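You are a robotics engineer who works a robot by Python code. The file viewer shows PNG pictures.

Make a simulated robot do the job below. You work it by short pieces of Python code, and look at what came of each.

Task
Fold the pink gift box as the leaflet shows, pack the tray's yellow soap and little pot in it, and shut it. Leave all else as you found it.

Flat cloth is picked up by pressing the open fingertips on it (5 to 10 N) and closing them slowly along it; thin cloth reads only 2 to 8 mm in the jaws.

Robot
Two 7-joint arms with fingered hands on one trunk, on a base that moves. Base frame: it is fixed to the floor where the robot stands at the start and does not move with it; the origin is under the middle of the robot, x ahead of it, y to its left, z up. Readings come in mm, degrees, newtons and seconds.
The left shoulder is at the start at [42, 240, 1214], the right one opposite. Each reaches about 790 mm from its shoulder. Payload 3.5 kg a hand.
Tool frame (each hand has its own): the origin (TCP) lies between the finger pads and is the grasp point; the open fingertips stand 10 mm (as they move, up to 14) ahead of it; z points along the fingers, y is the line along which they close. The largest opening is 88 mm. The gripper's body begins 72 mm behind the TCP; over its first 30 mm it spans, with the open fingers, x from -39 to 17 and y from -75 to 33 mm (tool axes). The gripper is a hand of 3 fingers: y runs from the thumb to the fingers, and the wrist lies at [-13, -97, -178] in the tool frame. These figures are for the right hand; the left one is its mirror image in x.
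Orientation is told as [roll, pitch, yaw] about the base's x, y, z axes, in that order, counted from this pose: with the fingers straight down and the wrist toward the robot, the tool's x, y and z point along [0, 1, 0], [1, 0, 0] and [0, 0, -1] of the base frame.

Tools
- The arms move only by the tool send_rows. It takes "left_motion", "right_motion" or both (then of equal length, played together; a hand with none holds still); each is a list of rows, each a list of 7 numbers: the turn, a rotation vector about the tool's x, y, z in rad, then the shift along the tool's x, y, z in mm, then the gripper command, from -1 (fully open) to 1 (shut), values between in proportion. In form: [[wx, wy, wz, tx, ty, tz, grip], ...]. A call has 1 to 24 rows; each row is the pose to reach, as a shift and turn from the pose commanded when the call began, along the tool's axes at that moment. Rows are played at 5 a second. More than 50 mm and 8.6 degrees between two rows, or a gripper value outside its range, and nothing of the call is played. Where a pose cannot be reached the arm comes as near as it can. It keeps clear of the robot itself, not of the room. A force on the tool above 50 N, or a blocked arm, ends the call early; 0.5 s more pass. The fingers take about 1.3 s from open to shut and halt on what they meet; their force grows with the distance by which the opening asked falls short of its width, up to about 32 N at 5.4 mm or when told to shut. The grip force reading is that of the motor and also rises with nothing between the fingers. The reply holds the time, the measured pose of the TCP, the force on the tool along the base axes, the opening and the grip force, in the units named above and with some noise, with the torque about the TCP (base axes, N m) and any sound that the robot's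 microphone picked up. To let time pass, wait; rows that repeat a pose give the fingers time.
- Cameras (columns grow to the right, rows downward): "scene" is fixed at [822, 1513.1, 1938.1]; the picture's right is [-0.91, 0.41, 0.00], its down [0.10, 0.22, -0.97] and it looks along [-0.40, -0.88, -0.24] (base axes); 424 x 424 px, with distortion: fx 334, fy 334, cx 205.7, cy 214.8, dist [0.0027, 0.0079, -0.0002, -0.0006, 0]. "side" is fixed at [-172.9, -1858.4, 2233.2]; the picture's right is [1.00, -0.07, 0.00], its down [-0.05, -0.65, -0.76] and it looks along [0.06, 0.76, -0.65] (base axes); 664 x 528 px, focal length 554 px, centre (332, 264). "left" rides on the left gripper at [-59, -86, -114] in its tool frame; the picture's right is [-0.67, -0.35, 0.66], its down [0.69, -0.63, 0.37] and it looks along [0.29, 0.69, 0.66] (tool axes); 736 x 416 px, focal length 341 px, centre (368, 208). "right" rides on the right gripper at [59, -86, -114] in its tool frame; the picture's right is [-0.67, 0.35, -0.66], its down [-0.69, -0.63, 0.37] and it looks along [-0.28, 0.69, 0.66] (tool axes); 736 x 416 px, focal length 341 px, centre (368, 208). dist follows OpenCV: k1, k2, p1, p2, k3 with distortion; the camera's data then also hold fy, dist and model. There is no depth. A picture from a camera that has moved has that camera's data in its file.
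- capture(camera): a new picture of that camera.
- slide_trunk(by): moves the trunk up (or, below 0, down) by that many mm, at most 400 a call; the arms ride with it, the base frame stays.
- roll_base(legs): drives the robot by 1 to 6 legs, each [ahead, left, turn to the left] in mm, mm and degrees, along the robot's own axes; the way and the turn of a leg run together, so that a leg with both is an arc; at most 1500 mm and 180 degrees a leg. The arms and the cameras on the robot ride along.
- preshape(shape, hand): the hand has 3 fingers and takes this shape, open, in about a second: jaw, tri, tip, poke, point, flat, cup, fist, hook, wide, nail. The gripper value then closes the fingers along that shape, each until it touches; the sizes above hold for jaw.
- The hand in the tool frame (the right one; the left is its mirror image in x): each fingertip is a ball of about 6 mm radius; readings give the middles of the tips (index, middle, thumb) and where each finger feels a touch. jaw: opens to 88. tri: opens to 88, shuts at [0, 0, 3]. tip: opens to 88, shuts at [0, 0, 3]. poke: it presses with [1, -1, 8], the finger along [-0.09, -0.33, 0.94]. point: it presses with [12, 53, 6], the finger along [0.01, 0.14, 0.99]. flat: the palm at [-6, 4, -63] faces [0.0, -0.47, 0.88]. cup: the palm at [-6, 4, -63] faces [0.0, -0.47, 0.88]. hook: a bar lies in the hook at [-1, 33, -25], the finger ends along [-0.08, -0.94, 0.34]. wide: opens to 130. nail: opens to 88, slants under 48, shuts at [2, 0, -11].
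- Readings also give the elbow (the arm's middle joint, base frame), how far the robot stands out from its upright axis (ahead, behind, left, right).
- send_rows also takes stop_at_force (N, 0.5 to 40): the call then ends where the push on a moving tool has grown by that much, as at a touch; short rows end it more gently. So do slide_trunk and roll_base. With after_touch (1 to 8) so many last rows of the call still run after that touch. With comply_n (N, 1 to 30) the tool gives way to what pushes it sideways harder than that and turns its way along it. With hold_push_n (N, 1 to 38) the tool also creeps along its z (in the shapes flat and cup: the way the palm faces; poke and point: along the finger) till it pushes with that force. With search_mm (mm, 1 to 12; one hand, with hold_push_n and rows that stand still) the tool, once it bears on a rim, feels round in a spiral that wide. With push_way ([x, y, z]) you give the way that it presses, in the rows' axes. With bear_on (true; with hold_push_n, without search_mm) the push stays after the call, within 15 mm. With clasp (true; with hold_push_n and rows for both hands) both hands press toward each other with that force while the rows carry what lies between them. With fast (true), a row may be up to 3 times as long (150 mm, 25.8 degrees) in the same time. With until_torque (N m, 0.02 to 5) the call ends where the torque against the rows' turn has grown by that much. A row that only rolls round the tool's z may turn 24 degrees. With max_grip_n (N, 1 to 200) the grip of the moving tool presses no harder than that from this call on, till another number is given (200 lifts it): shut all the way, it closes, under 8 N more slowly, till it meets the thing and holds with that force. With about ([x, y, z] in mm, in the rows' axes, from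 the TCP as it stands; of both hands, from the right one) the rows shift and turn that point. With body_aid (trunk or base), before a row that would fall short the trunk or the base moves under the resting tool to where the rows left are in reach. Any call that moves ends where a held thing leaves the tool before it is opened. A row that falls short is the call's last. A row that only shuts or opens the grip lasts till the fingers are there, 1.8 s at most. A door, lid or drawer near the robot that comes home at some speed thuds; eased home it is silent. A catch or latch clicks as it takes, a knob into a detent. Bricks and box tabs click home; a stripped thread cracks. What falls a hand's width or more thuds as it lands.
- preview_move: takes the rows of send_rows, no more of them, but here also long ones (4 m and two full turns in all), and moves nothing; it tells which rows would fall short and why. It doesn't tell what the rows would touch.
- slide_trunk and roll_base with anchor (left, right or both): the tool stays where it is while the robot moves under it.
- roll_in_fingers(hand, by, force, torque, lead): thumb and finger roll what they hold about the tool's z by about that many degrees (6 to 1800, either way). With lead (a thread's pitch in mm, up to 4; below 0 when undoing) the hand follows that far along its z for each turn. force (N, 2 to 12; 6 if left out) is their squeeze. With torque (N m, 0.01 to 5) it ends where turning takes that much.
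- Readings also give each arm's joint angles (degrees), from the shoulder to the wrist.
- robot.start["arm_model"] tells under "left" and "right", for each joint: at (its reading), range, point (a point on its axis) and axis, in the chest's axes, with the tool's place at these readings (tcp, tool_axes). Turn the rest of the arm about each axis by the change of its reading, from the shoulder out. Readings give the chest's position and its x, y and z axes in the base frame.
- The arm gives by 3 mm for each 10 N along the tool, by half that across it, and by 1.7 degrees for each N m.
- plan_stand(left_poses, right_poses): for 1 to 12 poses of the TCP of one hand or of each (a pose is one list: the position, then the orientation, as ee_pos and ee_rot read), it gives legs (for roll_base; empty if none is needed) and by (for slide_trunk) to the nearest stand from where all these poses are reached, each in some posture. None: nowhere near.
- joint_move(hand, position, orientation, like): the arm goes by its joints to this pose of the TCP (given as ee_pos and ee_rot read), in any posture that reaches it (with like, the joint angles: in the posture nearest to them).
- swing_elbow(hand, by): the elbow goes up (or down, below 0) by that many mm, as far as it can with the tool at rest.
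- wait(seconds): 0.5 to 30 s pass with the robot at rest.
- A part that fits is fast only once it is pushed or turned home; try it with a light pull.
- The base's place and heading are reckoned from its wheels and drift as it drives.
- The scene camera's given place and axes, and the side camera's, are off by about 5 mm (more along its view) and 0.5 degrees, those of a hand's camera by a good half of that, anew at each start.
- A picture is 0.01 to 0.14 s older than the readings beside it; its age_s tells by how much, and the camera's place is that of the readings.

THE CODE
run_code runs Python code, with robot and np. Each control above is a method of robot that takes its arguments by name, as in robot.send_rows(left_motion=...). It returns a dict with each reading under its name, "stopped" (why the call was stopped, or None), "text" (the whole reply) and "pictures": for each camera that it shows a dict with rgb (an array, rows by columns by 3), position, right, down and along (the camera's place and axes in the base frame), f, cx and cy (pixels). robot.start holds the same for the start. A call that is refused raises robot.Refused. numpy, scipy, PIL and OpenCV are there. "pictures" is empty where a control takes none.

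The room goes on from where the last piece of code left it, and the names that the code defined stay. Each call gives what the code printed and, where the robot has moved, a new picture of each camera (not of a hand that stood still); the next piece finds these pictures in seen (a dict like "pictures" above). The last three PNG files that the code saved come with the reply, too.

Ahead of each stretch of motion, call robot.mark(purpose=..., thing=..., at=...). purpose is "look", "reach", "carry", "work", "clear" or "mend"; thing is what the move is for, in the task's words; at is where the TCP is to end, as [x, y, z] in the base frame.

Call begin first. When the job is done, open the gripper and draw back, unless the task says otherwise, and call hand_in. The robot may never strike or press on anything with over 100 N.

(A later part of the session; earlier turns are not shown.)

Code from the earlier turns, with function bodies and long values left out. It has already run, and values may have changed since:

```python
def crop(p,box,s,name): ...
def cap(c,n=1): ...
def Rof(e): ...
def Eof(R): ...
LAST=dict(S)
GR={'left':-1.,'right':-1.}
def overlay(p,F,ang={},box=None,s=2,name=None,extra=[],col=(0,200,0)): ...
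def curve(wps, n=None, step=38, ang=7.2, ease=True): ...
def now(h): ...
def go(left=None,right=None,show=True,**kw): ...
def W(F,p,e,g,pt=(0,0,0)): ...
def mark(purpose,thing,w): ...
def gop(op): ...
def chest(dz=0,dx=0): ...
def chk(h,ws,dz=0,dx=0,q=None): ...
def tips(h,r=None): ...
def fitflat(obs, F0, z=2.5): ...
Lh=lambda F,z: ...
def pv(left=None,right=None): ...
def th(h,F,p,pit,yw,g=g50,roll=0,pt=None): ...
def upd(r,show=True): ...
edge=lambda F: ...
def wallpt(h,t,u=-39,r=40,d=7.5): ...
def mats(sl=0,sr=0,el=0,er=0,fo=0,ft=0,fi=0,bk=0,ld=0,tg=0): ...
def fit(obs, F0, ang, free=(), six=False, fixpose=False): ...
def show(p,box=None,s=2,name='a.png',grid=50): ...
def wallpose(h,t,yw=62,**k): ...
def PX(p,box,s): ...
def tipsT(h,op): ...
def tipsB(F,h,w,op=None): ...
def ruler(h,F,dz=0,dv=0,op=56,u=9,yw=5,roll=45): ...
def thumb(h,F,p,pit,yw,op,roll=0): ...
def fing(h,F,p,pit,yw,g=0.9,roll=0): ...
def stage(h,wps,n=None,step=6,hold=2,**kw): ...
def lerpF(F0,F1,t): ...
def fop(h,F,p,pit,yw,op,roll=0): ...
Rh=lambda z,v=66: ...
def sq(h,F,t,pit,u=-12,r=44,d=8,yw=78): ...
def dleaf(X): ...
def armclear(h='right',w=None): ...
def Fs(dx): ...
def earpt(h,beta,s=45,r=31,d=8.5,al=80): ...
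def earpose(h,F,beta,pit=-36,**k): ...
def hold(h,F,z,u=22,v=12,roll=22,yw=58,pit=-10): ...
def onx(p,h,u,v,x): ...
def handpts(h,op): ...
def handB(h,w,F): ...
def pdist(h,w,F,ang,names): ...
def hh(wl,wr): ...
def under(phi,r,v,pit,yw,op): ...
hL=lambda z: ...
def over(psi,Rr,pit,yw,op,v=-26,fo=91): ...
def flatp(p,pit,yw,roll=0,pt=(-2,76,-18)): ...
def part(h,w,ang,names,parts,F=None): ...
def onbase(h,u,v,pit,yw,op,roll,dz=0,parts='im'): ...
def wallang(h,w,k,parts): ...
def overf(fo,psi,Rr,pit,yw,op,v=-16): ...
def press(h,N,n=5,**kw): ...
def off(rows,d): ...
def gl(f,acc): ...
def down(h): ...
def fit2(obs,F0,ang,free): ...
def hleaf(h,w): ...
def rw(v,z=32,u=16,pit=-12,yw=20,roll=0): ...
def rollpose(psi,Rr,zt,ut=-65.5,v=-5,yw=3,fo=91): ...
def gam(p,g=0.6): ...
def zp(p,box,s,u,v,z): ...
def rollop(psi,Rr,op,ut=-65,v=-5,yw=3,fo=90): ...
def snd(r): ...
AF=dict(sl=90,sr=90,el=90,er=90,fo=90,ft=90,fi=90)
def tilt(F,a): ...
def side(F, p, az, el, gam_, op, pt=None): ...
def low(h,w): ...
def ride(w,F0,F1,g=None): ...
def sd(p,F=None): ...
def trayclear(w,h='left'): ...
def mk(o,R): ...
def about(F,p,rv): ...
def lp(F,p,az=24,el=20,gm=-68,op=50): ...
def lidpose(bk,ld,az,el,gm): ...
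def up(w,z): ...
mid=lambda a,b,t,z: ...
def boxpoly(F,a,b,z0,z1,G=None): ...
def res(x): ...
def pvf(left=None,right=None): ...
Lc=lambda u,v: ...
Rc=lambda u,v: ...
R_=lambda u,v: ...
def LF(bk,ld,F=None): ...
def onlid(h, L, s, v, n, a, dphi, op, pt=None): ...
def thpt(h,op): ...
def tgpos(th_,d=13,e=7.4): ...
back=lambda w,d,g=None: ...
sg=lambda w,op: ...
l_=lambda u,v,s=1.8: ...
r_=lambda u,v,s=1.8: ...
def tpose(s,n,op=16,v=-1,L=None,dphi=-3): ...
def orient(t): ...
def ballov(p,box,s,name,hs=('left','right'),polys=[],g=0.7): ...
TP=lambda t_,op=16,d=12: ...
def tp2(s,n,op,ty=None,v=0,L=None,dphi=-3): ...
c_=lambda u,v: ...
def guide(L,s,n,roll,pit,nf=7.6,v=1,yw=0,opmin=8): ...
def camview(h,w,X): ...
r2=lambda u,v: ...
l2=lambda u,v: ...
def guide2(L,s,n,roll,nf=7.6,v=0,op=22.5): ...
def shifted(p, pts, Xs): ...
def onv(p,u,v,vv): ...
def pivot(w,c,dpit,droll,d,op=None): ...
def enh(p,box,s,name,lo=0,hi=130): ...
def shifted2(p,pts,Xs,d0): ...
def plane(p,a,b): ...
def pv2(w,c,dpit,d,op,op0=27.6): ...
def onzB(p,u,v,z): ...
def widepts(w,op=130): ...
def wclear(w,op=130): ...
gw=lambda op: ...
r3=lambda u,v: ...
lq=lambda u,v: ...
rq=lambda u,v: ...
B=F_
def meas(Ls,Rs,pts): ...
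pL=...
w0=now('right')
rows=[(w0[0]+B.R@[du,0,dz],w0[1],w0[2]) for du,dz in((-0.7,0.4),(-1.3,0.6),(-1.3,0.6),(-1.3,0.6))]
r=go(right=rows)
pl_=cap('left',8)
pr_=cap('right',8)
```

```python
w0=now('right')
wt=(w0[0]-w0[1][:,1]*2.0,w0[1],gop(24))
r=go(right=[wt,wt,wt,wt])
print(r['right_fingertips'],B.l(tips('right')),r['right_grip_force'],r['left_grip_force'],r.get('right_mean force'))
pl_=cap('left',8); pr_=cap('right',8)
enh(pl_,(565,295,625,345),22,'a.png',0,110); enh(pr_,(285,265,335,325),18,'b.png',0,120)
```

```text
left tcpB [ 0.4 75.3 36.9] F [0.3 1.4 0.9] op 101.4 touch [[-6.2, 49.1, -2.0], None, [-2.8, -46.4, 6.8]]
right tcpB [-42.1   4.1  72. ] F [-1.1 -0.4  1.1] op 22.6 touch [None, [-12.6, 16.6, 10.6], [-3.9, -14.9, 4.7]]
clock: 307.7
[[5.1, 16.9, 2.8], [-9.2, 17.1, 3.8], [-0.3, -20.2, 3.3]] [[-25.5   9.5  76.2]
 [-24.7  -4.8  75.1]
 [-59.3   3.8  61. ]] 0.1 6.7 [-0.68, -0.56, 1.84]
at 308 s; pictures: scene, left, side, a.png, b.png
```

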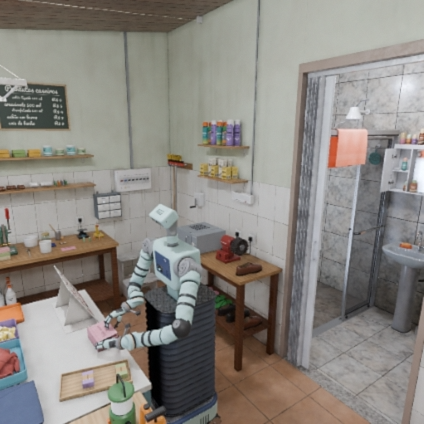

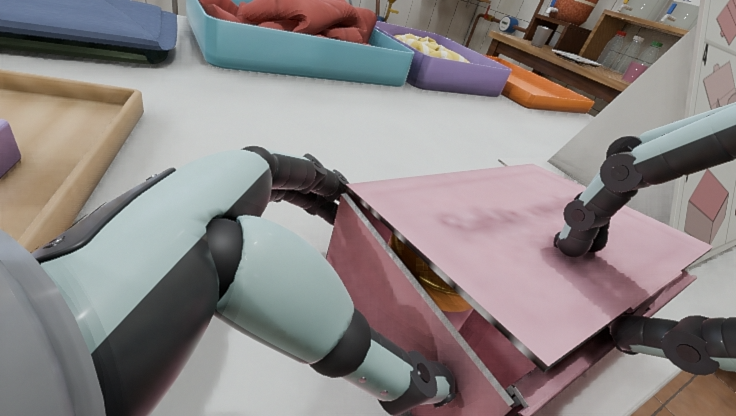

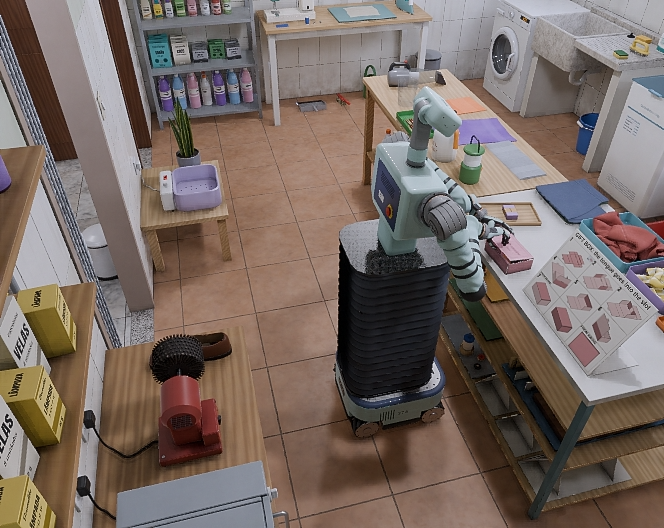

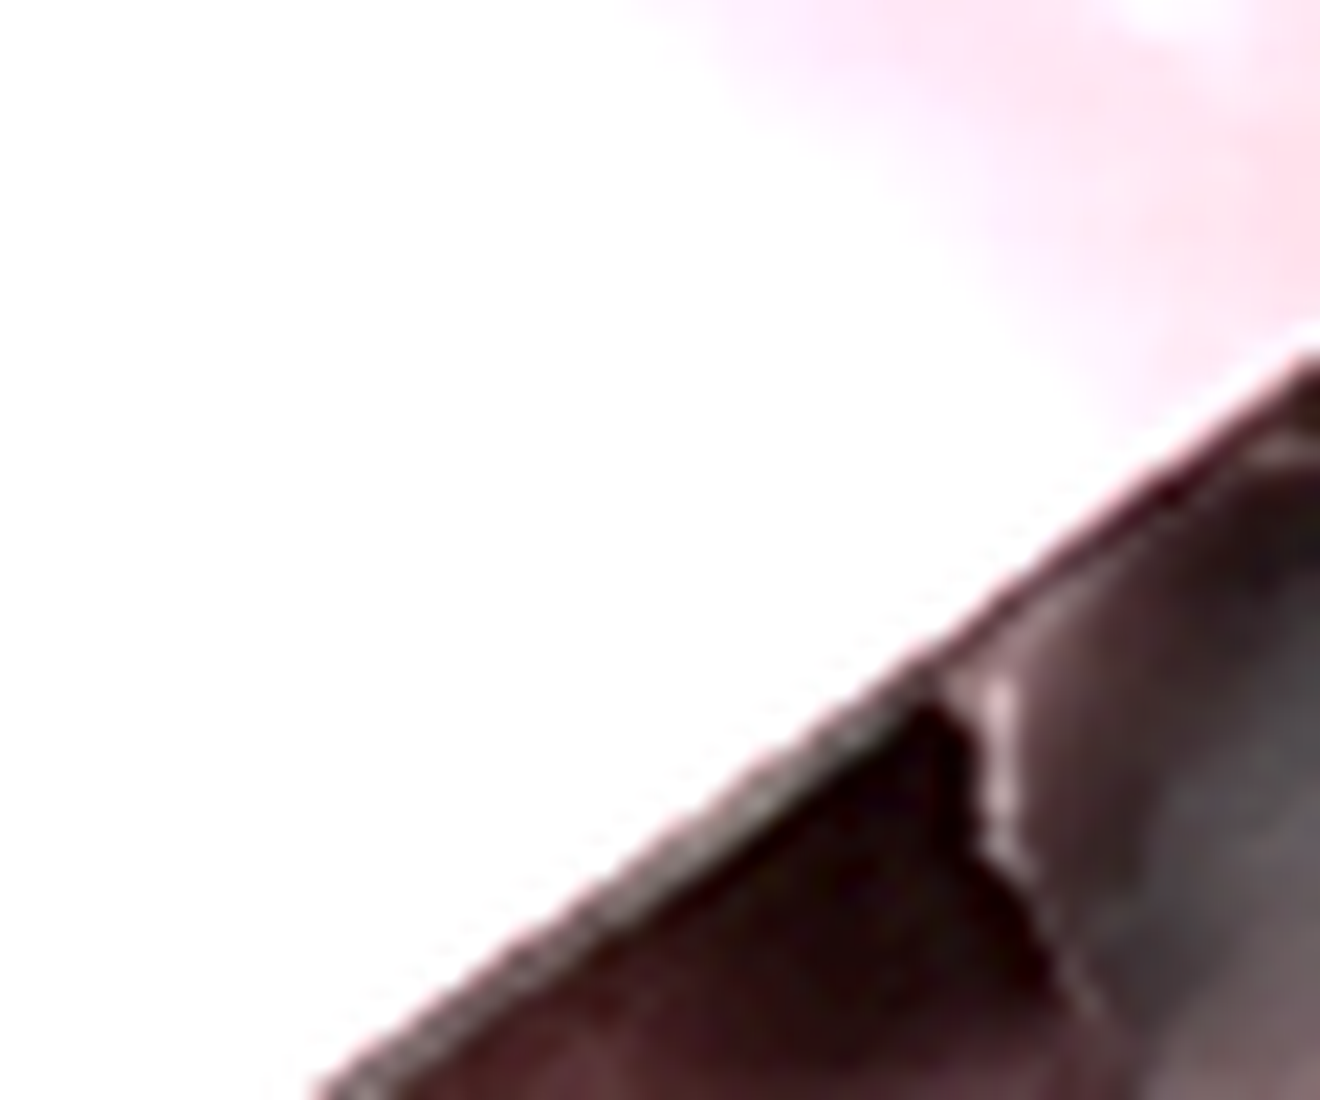

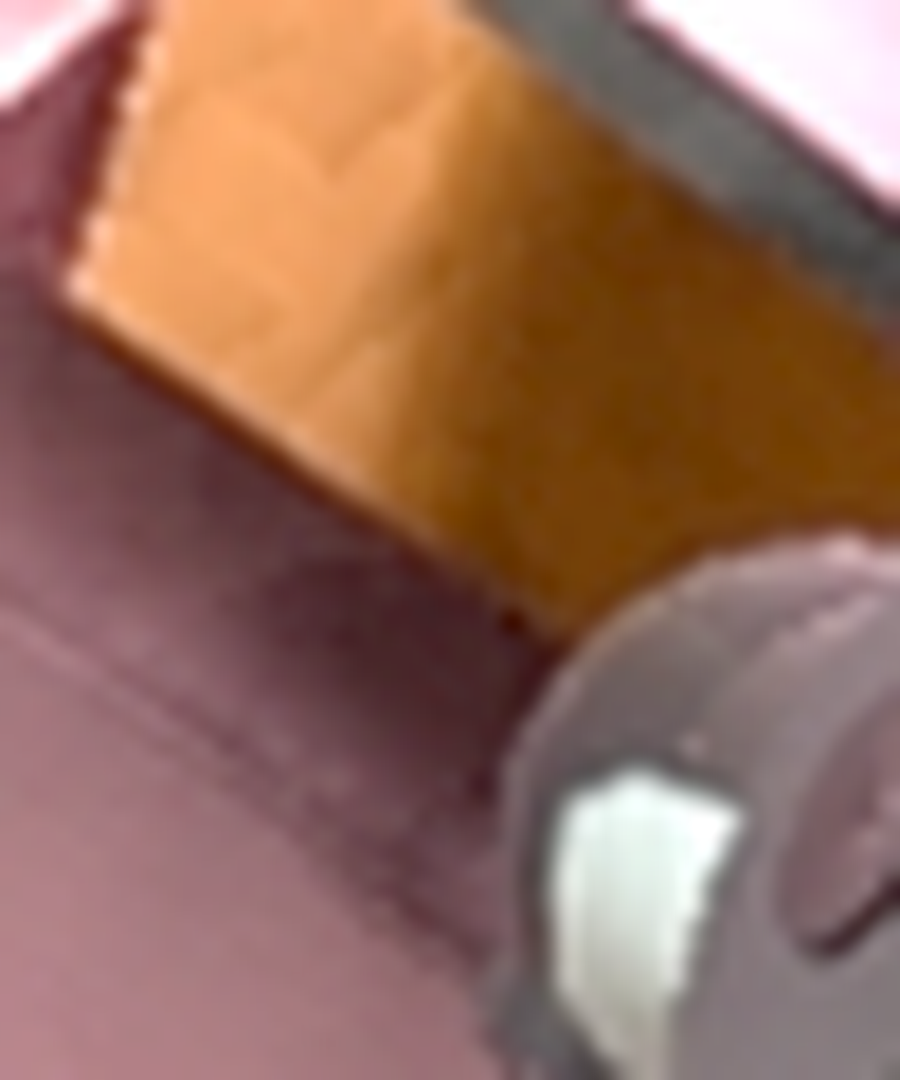

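```python
crop(gam(pl_,0.65),(260,100,736,416),3,'a.png'); crop(gam(pr_,0.7),(0,0,560,416),2.5,'b.png')
ps_=cap('side',4); crop(ps_,(460,200,580,300),10,'c.png')
print(LAST['left_fingertips'],B.l(tips('left')))
```

```text
[[-5.4, 54.3, -1.6], [8.2, 54.0, 0.3], [0.4, -47.3, 0.7]] [[ 54.5  71.5  43.1]
 [ 54.6  76.7  30.4]
 [-46.9  77.   35.5]]
at 308 s; pictures: a.png, b.png, c.png
```

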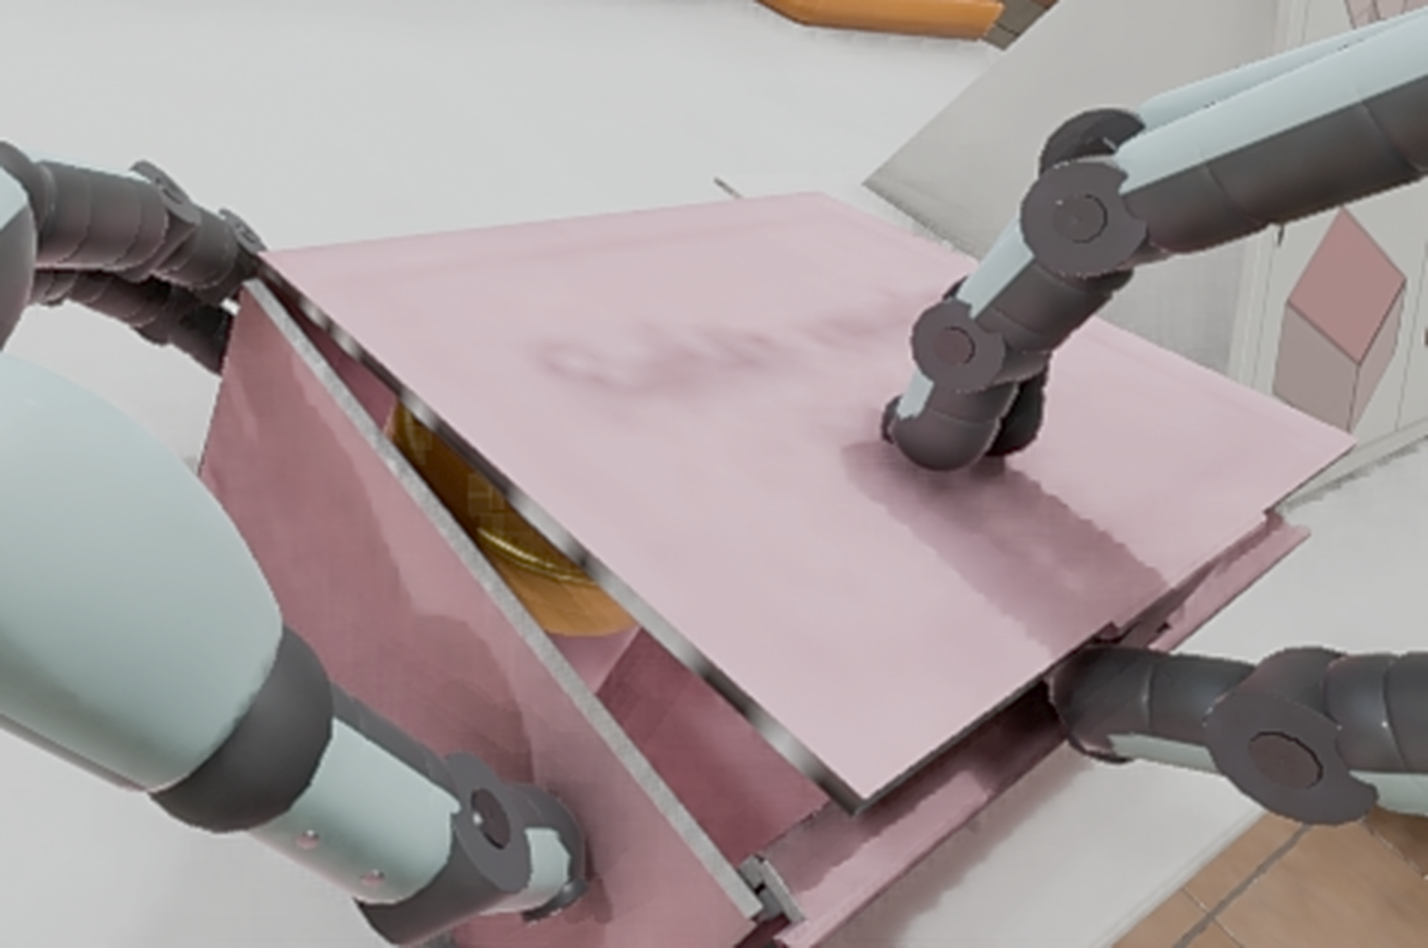

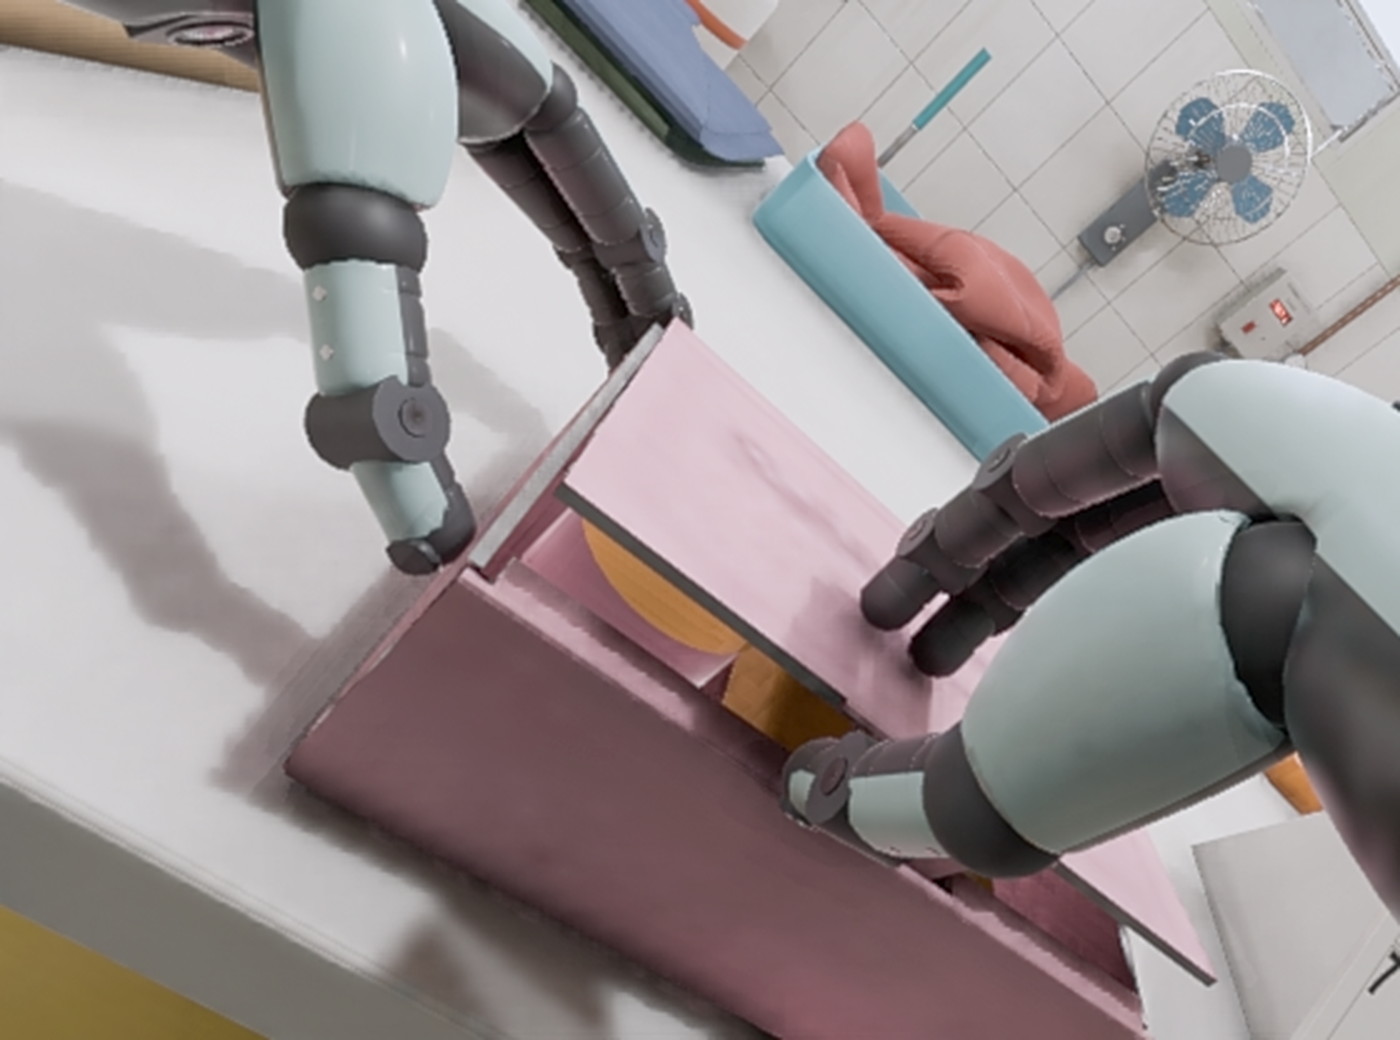

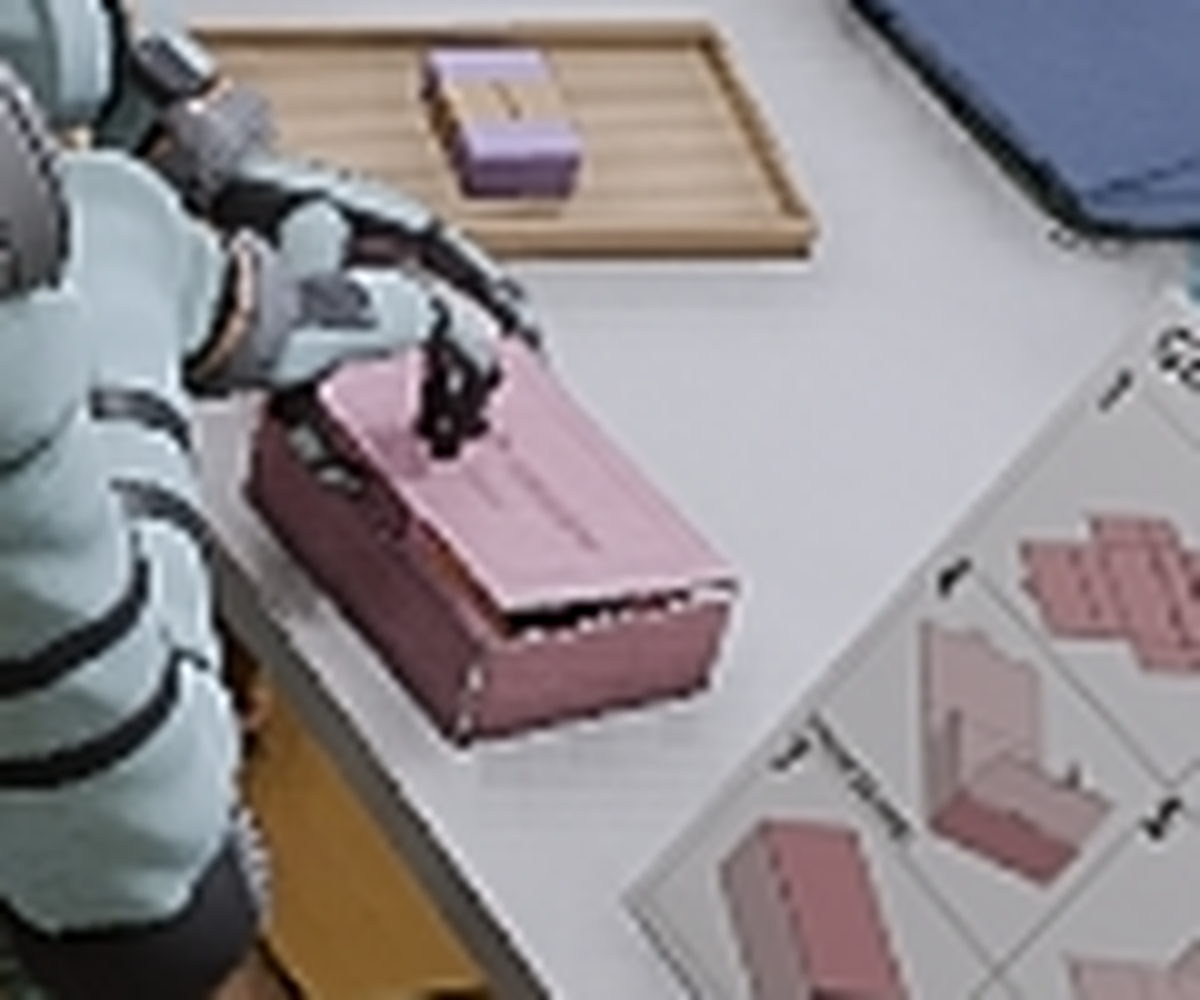

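```python
r3=lambda u,v:(pr_,u/2.5-.5,v/2.5-.5); l3=lambda u,v:(pl_,260+u/3-.5,100+v/3-.5)
oR=[(*r3(560,488),'ld',(220,81.5,1)),(*r3(1212,981),'ld',(220,-81.5,1)),(*r3(676,319),'bk',(112.5,81.5,0)),(*r3(461,572),'fo',(-110.5,82.5,-0.7)),(*r3(286,770),'fo',(-56,82.5,-0.7)),(*r3(476,565),'sl',(-53,135,1)),(*r3(658,327),'sl',(53,135,1)),(*r3(1145,1028),'fo',(-110.5,-82.5,-0.7))]
F_,a_=fit(oR,B,dict(AF,bk=89,ld=83),('bk','ld')); print(B.l(F_.o),F_.yaw-B.yaw)
F6,a6=fit(oR,B,dict(AF,bk=89,ld=83),('bk','ld'),six=True); print(B.l(F6.o),F6.yaw-B.yaw)
oL=[(*l3(862,805),'ld',(220,81.5,1)),(*l3(1355,442),'ld',(220,-81.5,1)),(*l3(258,252),'bk',(112.5,81.5,0)),(*l3(817,193),'bk',(112.5,-81.5,0)),(*l3(753,912),'sl',(-53,135,1)),(*l3(250,283),'sl',(53,135,1)),(*l3(1310,535),'fo',(-110.5,-82.5,-0.7)),(*l3(200,475),'sl',(53,82,0))]
FL,aL_=fit(oL,F_,dict(AF,bk=89,ld=83),('bk','ld'),six=True); print(B.l(FL.o),FL.yaw-B.yaw)
for a in(a_,a6,aL_): print((mats(**a)['ld']@[220,0,1,1])[:3])
print(F_.l(tips('right')),F_.l(tips('left')))
enh(pl_,(590,255,700,345),12,'a.png',0,170); enh(pr_,(300,270,420,380),9,'b.png',0,170)
```

```text
T [ 85.9 -47.2   1.4] yaw 14.0 roll,pitch [ 0. -0.] {'sl': 90.0, 'sr': 90.0, 'el': 90.0, 'er': 90.0, 'fo': 90.0, 'ft': 90.0, 'fi': 90.0, 'bk': 92.6, 'ld': 79.5} res [1.1 0.8 1.6 0.8 0.9 1.2 0.7 2.7]
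[ 1.1 -8.1  0. ] 7.908411027338254
T [ 88.1 -47.1  -0.1] yaw 14.0 roll,pitch [ 0.2 -1.1] {'sl': 90.0, 'sr': 90.0, 'el': 90.0, 'er': 90.0, 'fo': 90.0, 'ft': 90.0, 'fi': 90.0, 'bk': 93.5, 'ld': 77.2} res [0.5 0.6 1.4 0.8 1.  0.7 1.1 0.7]
[ 3.3 -7.8 -1.5] 7.917898352142077
T [ 83.1 -45.7  -0.1] yaw 13.6 roll,pitch [ 0.2 -1.7] {'sl': 90.0, 'sr': 90.0, 'el': 90.0, 'er': 90.0, 'fo': 90.0, 'ft': 90.0, 'fi': 90.0, 'bk': 91.6, 'ld': 79.2} res [0.5 0.3 0.6 1.6 0.4 2.4 1.1 3.9]
[-1.8 -6.8 -1.5] 7.551057030148846
[-53.5   0.   71.9]
[-54.    0.   74.3]
[-52.1   0.   74.4]
[[-24.   21.   76.2]
 [-25.1   6.8  75.1]
 [-58.2  20.   61. ]] [[ 63.8  71.5  43.1]
 [ 64.7  76.6  30.4]
 [-35.8  90.8  35.5]]
at 308 s; pictures: a.png, b.png
```

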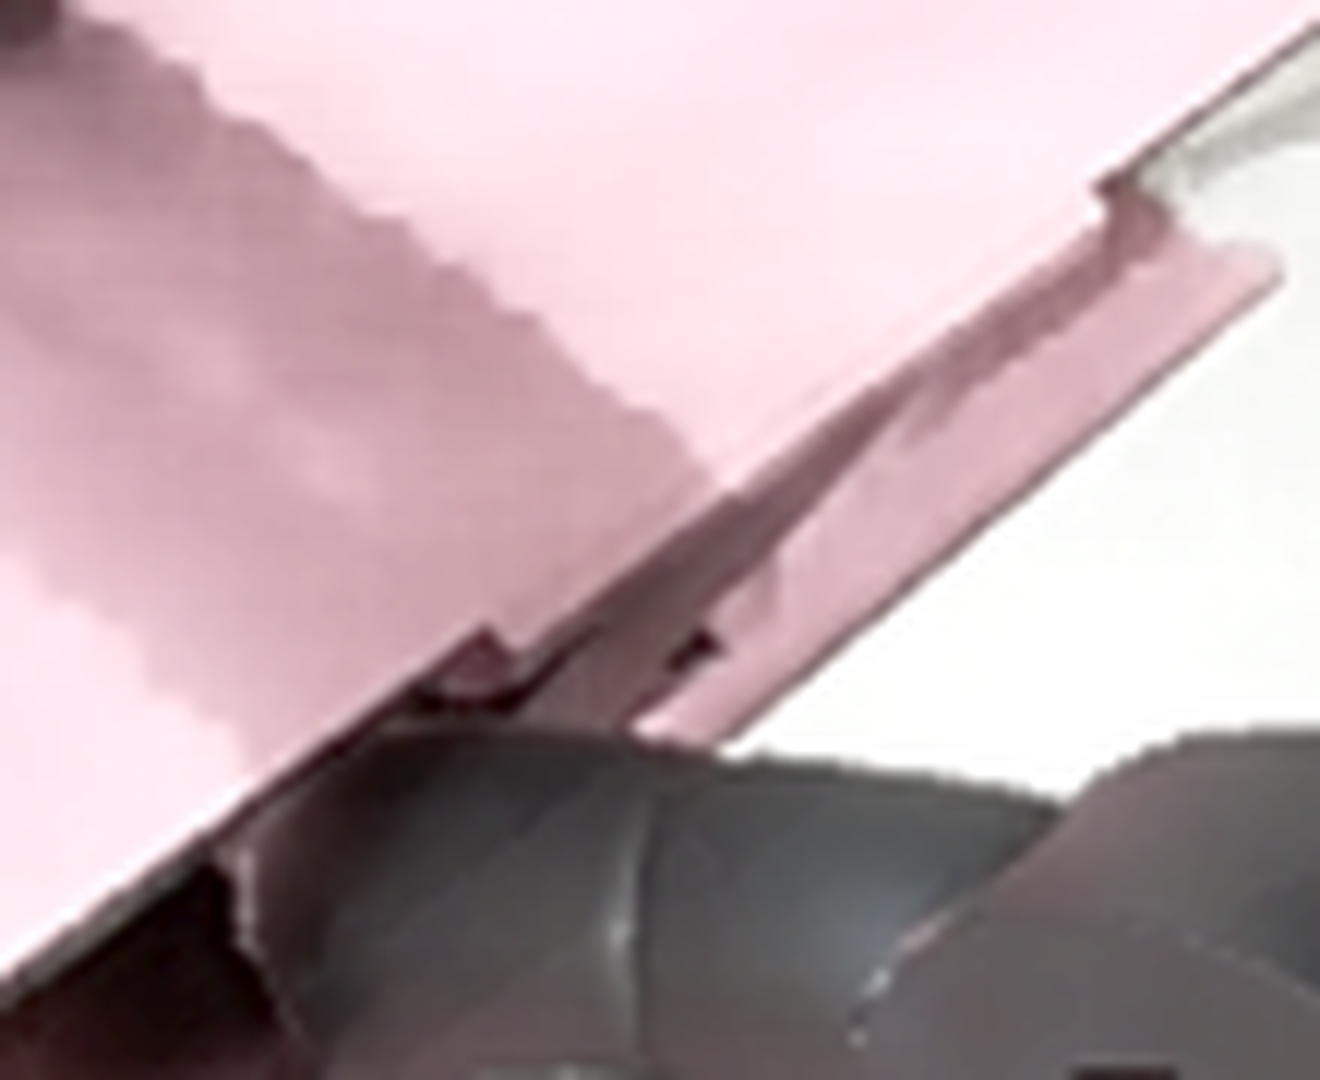

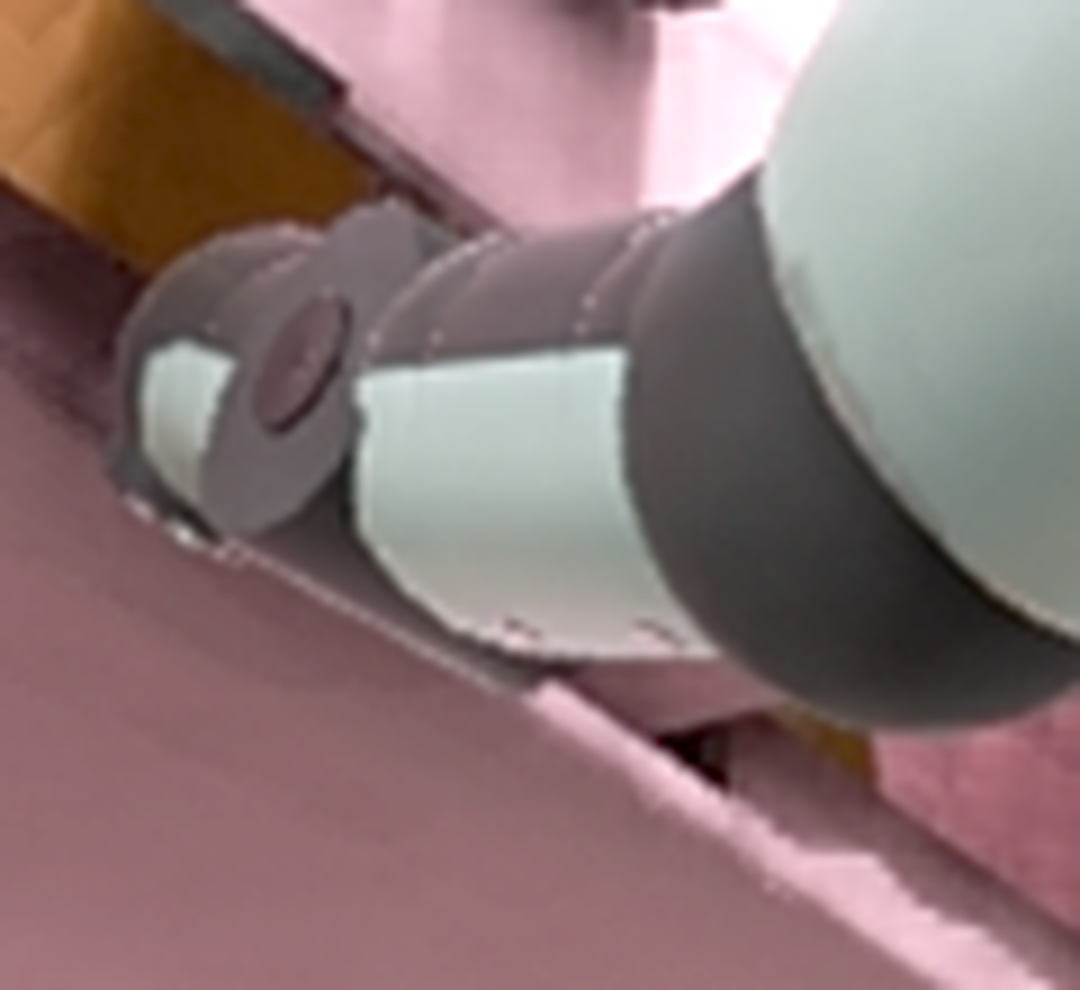

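```python
w0=now('right'); ct=w0[0]+w0[1]@np.array(LAST['right_touch'][1])
rows=[pv2(w0,ct,dp,(du,0,dz),op,op0=23.5) for dp,du,dz,op in((3,0,-0.5,30),(7,-0.2,-1.5,36),(11,-0.4,-4,36),(13,-0.6,-7,36),(13,-0.8,-10,36),(13,-0.8,-12.5,36),(13,-0.8,-15,36))]
for w in rows: print(tipsB(F_,'right',w).ravel(),hh(now('left'),w)[0])
B=F_
mark('work','lid of the pink gift box',rows[4])
r=go(right=rows,stop_at_force=11)
print(r['right_fingertips'],B.l(tips('right')),r['left_grip_force'])
pl_=cap('left',6); pr_=cap('right',6)
crop(gam(pl_,0.65),(260,100,736,416),3,'a.png'); crop(gam(pr_,0.7),(0,0,560,416),2.5,'b.png')
```

```text
[-23.4  20.5  76.1 -23.6   6.7  75.1 -62.7  21.4  62. ] 65.8
[-23.   20.5  75.2 -23.3   6.6  74.2 -69.   22.2  62.2] 66.0
[-22.6  20.4  72.8 -23.    6.6  71.7 -69.4  22.3  63.1] 64.9
[-22.5  20.4  69.9 -23.    6.6  68.7 -69.6  22.3  61.7] 63.5
[-22.7  20.4  66.9 -23.2   6.6  65.7 -69.8  22.3  58.7] 62.2
[-22.7  20.4  64.4 -23.2   6.6  63.2 -69.8  22.3  56.2] 61.2
[-22.7  20.4  61.9 -23.2   6.6  60.7 -69.8  22.3  53.7] 60.2
left tcpB [11.4 82.4 38.1] F [ 0.  -0.7 -0.6] op 106.3 touch None
right tcpB [-43.4  18.3  71.9] F [-0.8 -1.4  0.6] op 38.6 touch [[5.0, 20.9, 7.5], [-12.7, 26.3, 9.0], None]
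clock: 308.6 ; stopped in row 2 (left hand): the held thing left the tool; the commanded pose is now the measured one
[[4.8, 24.6, 3.1], [-9.1, 26.6, 2.6], [-0.6, -23.9, 1.6]] [[-19.   20.   78.3]
 [-19.    6.   79.2]
 [-64.8  20.5  61.5]] 0.0
at 309 s; pictures: scene, right, left, side, a.png, b.png
```

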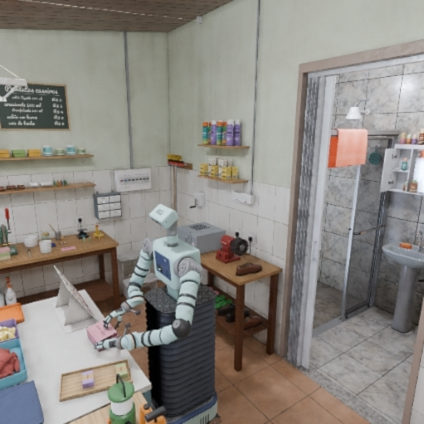

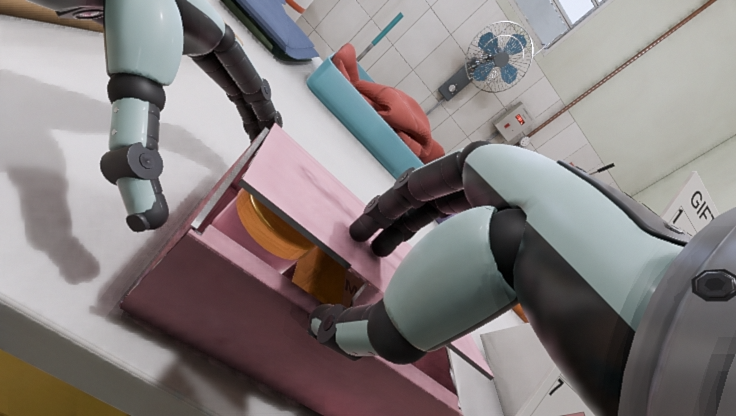

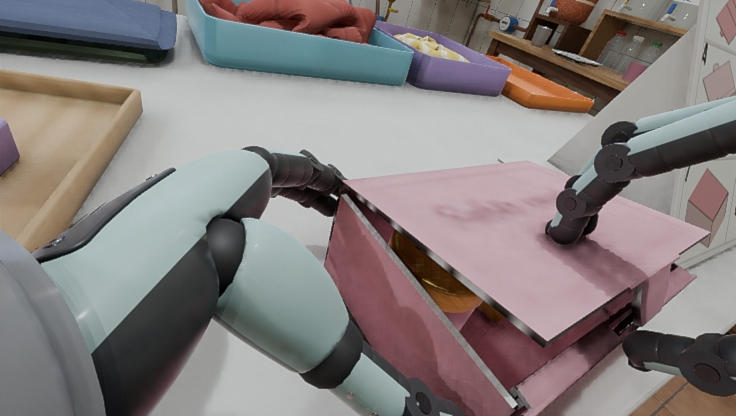

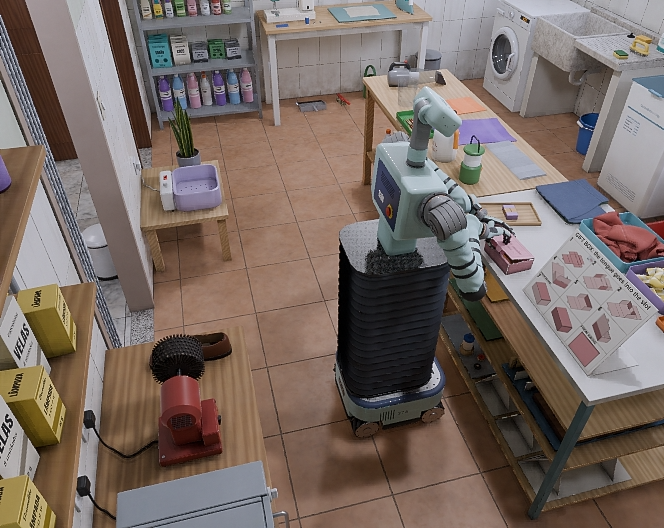

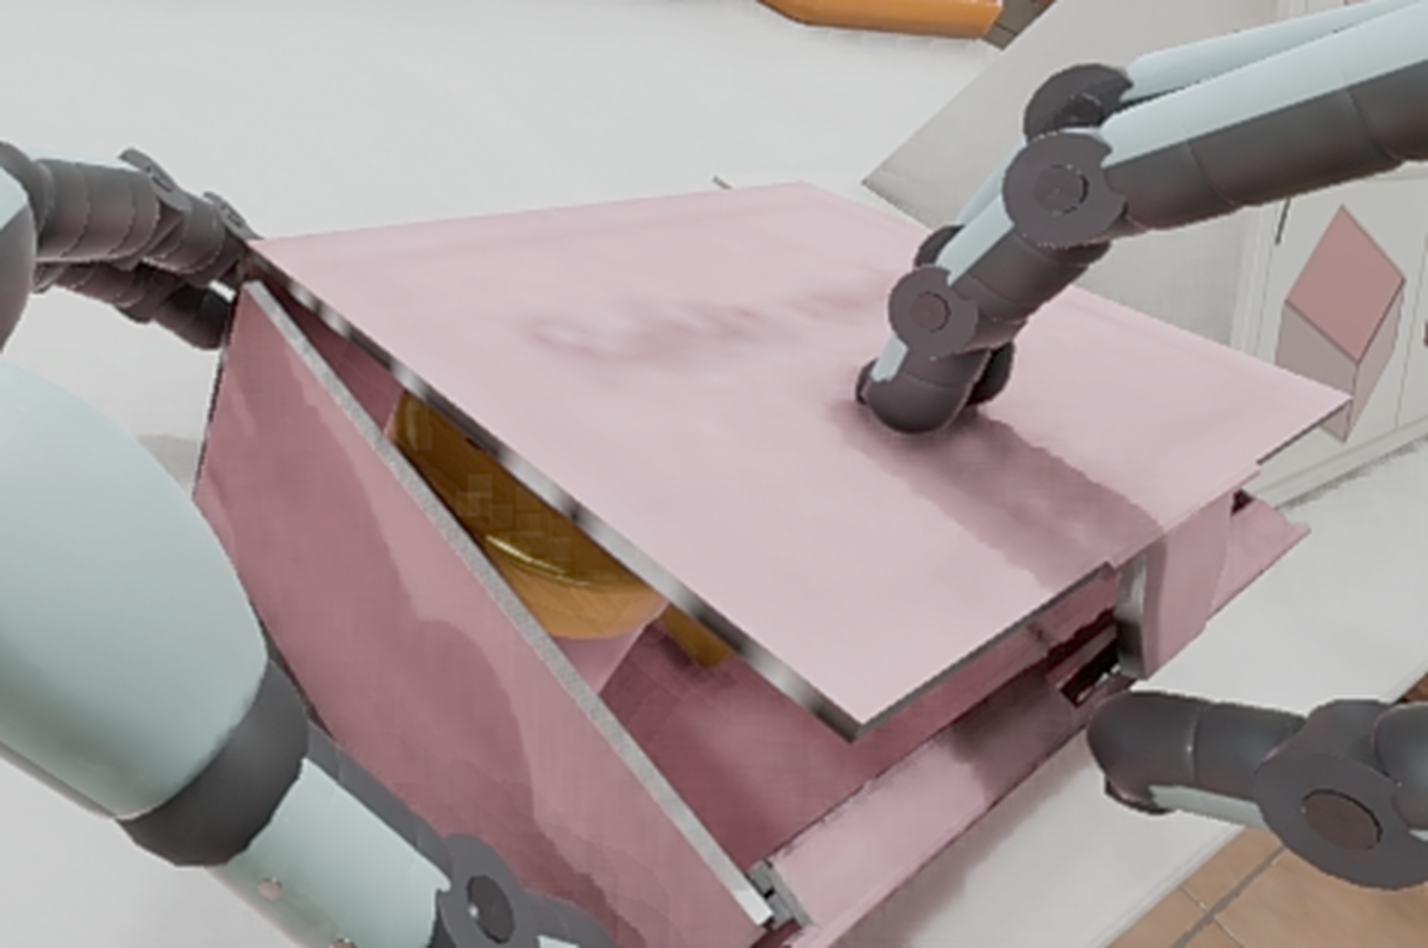

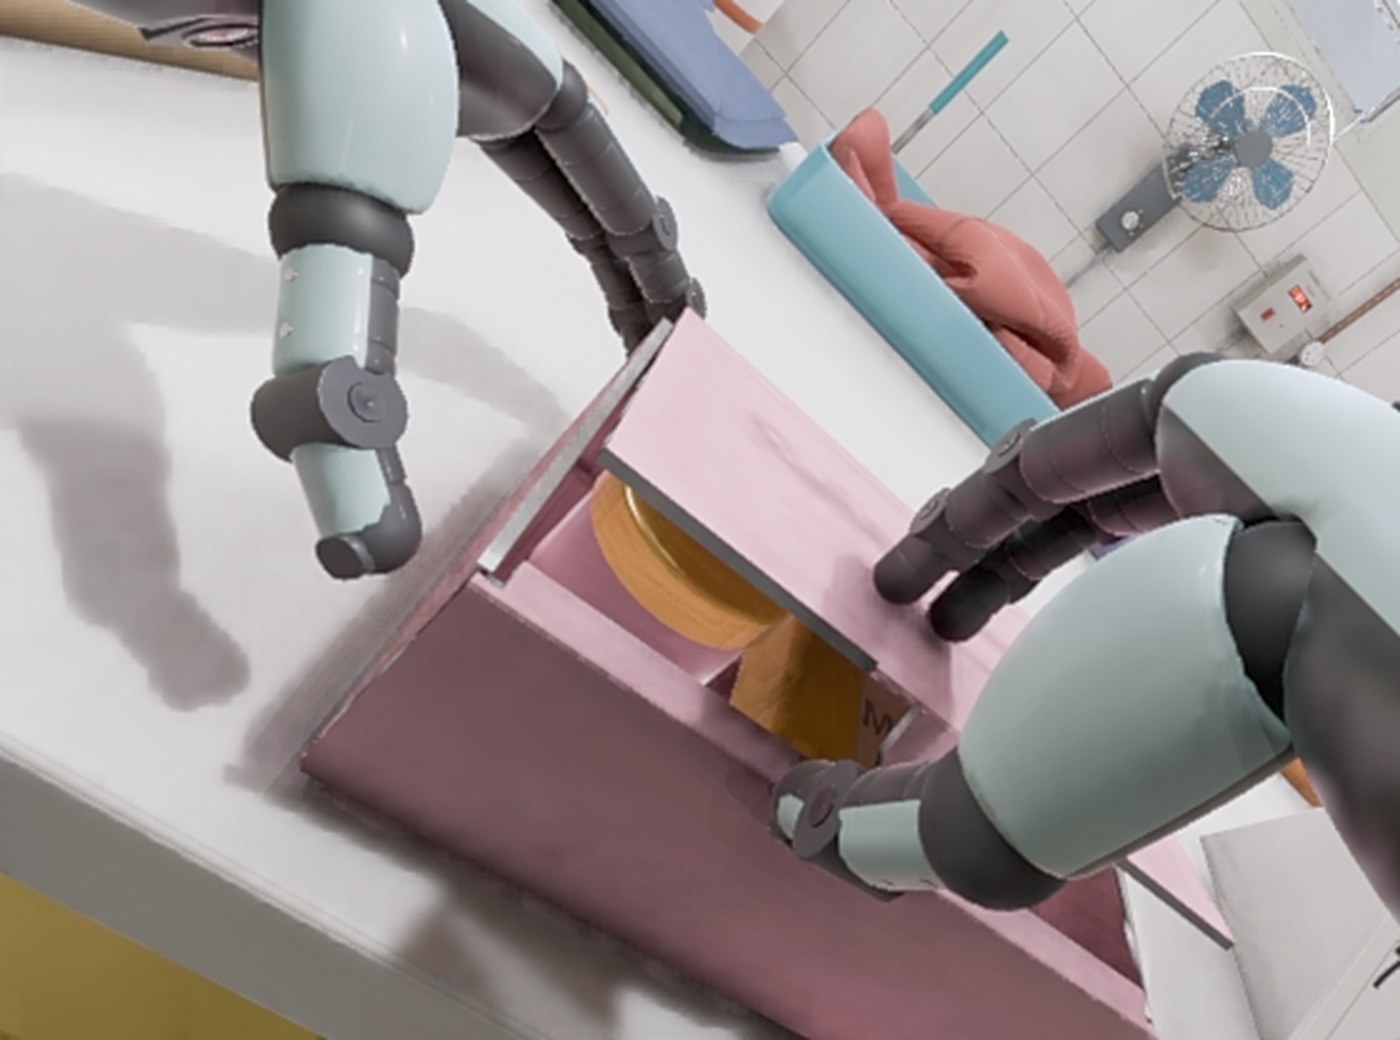

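```python
oR=[(*r3(602,457),'ld',(220,81.5,1)),(*r3(1231,943),'ld',(220,-81.5,1)),(*r3(690,307),'bk',(112.5,81.5,0)),(*r3(474,579),'fo',(-110.5,82.5,-0.7)),(*r3(301,768),'fo',(-56,82.5,-0.7)),(*r3(486,567),'sl',(-53,135,1)),(*r3(668,322),'sl',(53,135,1)),(*r3(1152,1020),'sr',(-53,-135,1))]
F_,a_=fit(oR,B,dict(AF,bk=89,ld=81),('bk','ld')); print(B.l(F_.o),F_.yaw-B.yaw)
B=F_; SX=B.w([(-51,17.7,56),(-56,17.7,56),(-51,-17.7,56),(-56,-17.7,56)])
idx=(-5,68.7,-10.5)
wl=now('left'); print(Eof(B.R.T@wl[1]),B.l(tips('left')))
def LW(p,e): return W(B,p,e,-1,pt=idx)
AN=LW((66,6,46),(-12,-4,-48))
wps=[(wl[0],wl[1],-1),LW((78,70,52),(-48,0,-18)),LW((78,42,52),(-28,-2,-35)),LW((74,12,48),(-14,-4,-46)),AN]
rowsL=curve(wps,step=25)
for w in rowsL: print(B.l(w[0]+w[1]@idx),B.l(w[0]+w[1]@[1.6,-69.4,-10.8]),wclear(w),trayclear(w))
print(camview('left',AN,[(-53.5,17,56),(-53.5,-17,56),(-52,16,76)]))
w0=now('right'); print(Eof(B.R.T@w0[1]))
ct=w0[0]+w0[1]@np.array(LAST['right_touch'][1]); print(B.l(ct))
def rot_about(w,c,R1,d=(0,0,0)): Qr=R1@w[1].T; return (c+B.R@np.array(d,float)+Qr@(w[0]-c),R1,w[2])
GR['right']=gop(36); w0=now('right')
wa=rot_about(w0,ct,B.R@Rof((4,-13,-4))); wb=rot_about(w0,ct,B.R@Rof((4,-13,14)))
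for w in(w0,wa,wb): print(tipsB(B,'right',w,38).ravel(),hleaf('right',w))
print(pvf(left=rowsL,right=curve([w0,wa,wb],n=len(rowsL))))
```

```text
T [ 82.9 -48.9   1.4] yaw 13.9 roll,pitch [-0. -0.] {'sl': 90.0, 'sr': 90.0, 'el': 90.0, 'er': 90.0, 'fo': 90.0, 'ft': 90.0, 'fi': 90.0, 'bk': 85.4, 'ld': 84.2} res [1.  0.1 0.5 0.1 1.3 0.8 1.5 1.1]
[-3.1 -1.4  0. ] -0.08295452392901304
[-60.1  -0.8 -10.4] [[ 70.5  74.   44.6]
 [ 74.1  79.3  32.3]
 [-42.7  97.8  39.1]]
[81.2 76.2 50.3] [-52.7 110.   43.1] (np.float64(14.6), 'i1.4', 'right', 76, 'low', 33) [(53, 'p3.0'), (50, 'p3.2')]
[78.8 72.5 51.9] [-52.6 115.1  46.1] (np.float64(12.2), 'i1.4', 'right', 80, 'low', 35) [(67, 'p2.6'), (64, 'p3.0')]
[77.4 67.2 52.8] [-50.7 118.9  46.9] (np.float64(11.5), 'i0.0', 'right', 82, 'low', 37) [(78, 'p2.4'), (75, 'p3.0')]
[77.2 60.5 53.6] [-46.4 122.   46.1] (np.float64(11.2), 'i0.0', 'right', 80, 'low', 39) [(86, 'p2.2'), (84, 'p3.0')]
[77.7 53.1 53.5] [-40.6 124.1  45.2] (np.float64(11.7), 'i0.0', 'right', 79, 'low', 40) [(94, 'p2.2'), (94, 'p3.0')]
[78.1 45.3 52.6] [-34.2 125.5  44.5] (np.float64(12.0), 'i0.0', 'right', 78, 'low', 39) [(101, 'p2.0'), (103, 'p2.8')]
[78.  37.1 51.9] [-27.9 125.6  43. ] (np.float64(11.7), 'i0.0', 'right', 74, 'low', 38) [(108, 'p2.0'), (112, 'p2.8')]
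[77.8 25.7 50.7] [-21.1 121.8  40.3] (np.float64(11.4), 'i0.0', 'right', 65, 'low', 35) [(116, 'p2.0'), (121, 'p2.8')]
[74.3 12.6 48.1] [-17.  115.8  37.2] (np.float64(7.1), 'i1.2', 'right', 54, 'low', 31) [(99, 'c1.0'), (99, 'c1.0')]
[66.  6. 46.] [-21.3 112.7  35.3] (np.float64(-1.5), 'i1.2', 'right', 43, 'low', 29) [(99, 'c0.8'), (99, 'c0.8')]
(array([-66.1, 105.7, 146.4]), array([570.4, 128.9, 572.9,  59.8, 554.7,  77.8]))
[  1.3 -21.9  -7.3]
[-14.2   3.8  73.1]
[-16.2  21.4  78.6 -16.4   7.5  77.7 -62.5  23.1  60.5] (188, 'm2.0')
[-16.5  20.9  80.  -15.9   7.1  78.2 -65.   20.   69. ] (185, 'm2.0')
[-21.7  19.3  80.  -16.9   6.4  78.2 -67.6   3.5  69. ] (185, 'm2.8')
every row is in reach
at 309 s; pictures: scene, side
```

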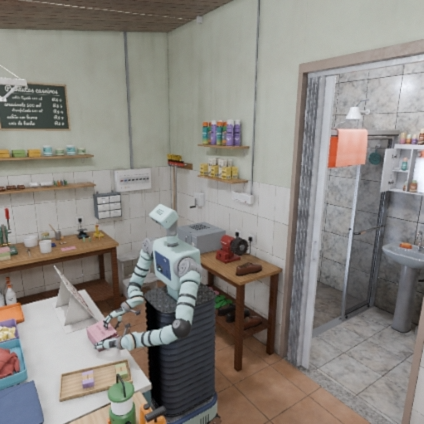

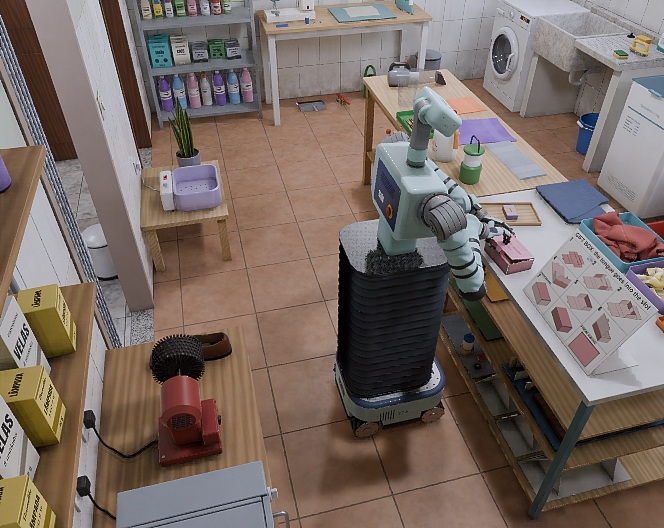

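```python
AN=LW((71,6,46),(-12,-4,-45))
wps=[(wl[0],wl[1],-1),LW((80,70,52),(-48,0,-18)),LW((80,42,52),(-28,-2,-33)),LW((77,14,48),(-14,-4,-43)),AN]
rowsL=curve(wps,step=25); print([wclear(w)[:2] for w in rowsL])
wa=rot_about(w0,ct,B.R@Rof((3,-15,-3))); wb=rot_about(w0,ct,B.R@Rof((4,-14.5,17)),(0,-0.5,0)); print(tipsB(B,'right',wb,38).ravel())
mark('mend','pink gift box',AN)
r=go(left=rowsL,right=curve([w0,wa,wb],n=len(rowsL)))
print(B.l(tips('left')),B.l(tips('right')))
pl_=cap('left',6); pr_=cap('right',6)
A2=dict(AF,bk=86,ld=83.5,tg=76)
overlay(gam(pl_,0.7),B,A2,s=1.9,name='a.png'); overlay(gam(pr_,0.7),B,A2,box=(0,0,600,416),s=2.4,name='b.png')
```

```text
[(np.float64(15.4), 'i1.4'), (np.float64(14.0), 'i1.4'), (np.float64(13.4), 'i1.4'), (np.float64(13.3), 'i0.0'), (np.float64(13.7), 'i0.0'), (np.float64(14.0), 'i0.0'), (np.float64(13.9), 'i0.0'), (np.float64(14.0), 'i0.0'), (np.float64(8.7), 't2.6'), (np.float64(2.2), 't2.4')]
[-22.6  18.4  79.9 -17.1   5.7  78.2 -67.4   0.3  67.7]
left tcpB [25.  53.6 29.6] F [-0.6 -0.7 -0.3] op 129.9 touch None
right tcpB [-43.2   5.5  75.8] F [-0.3 -0.4  0.5] op 36.8 touch [None, [-13.2, 23.8, 10.3], None]
clock: 311.1
[[ 72.5   3.3  47.6]
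 [ 82.4  11.1  43.1]
 [-24.4 106.1  37.3]] [[-21.3  17.4  79.3]
 [-17.6   5.   77.5]
 [-65.6  -1.2  67.8]]
at 311 s; pictures: scene, right, left, side, a.png, b.png
```

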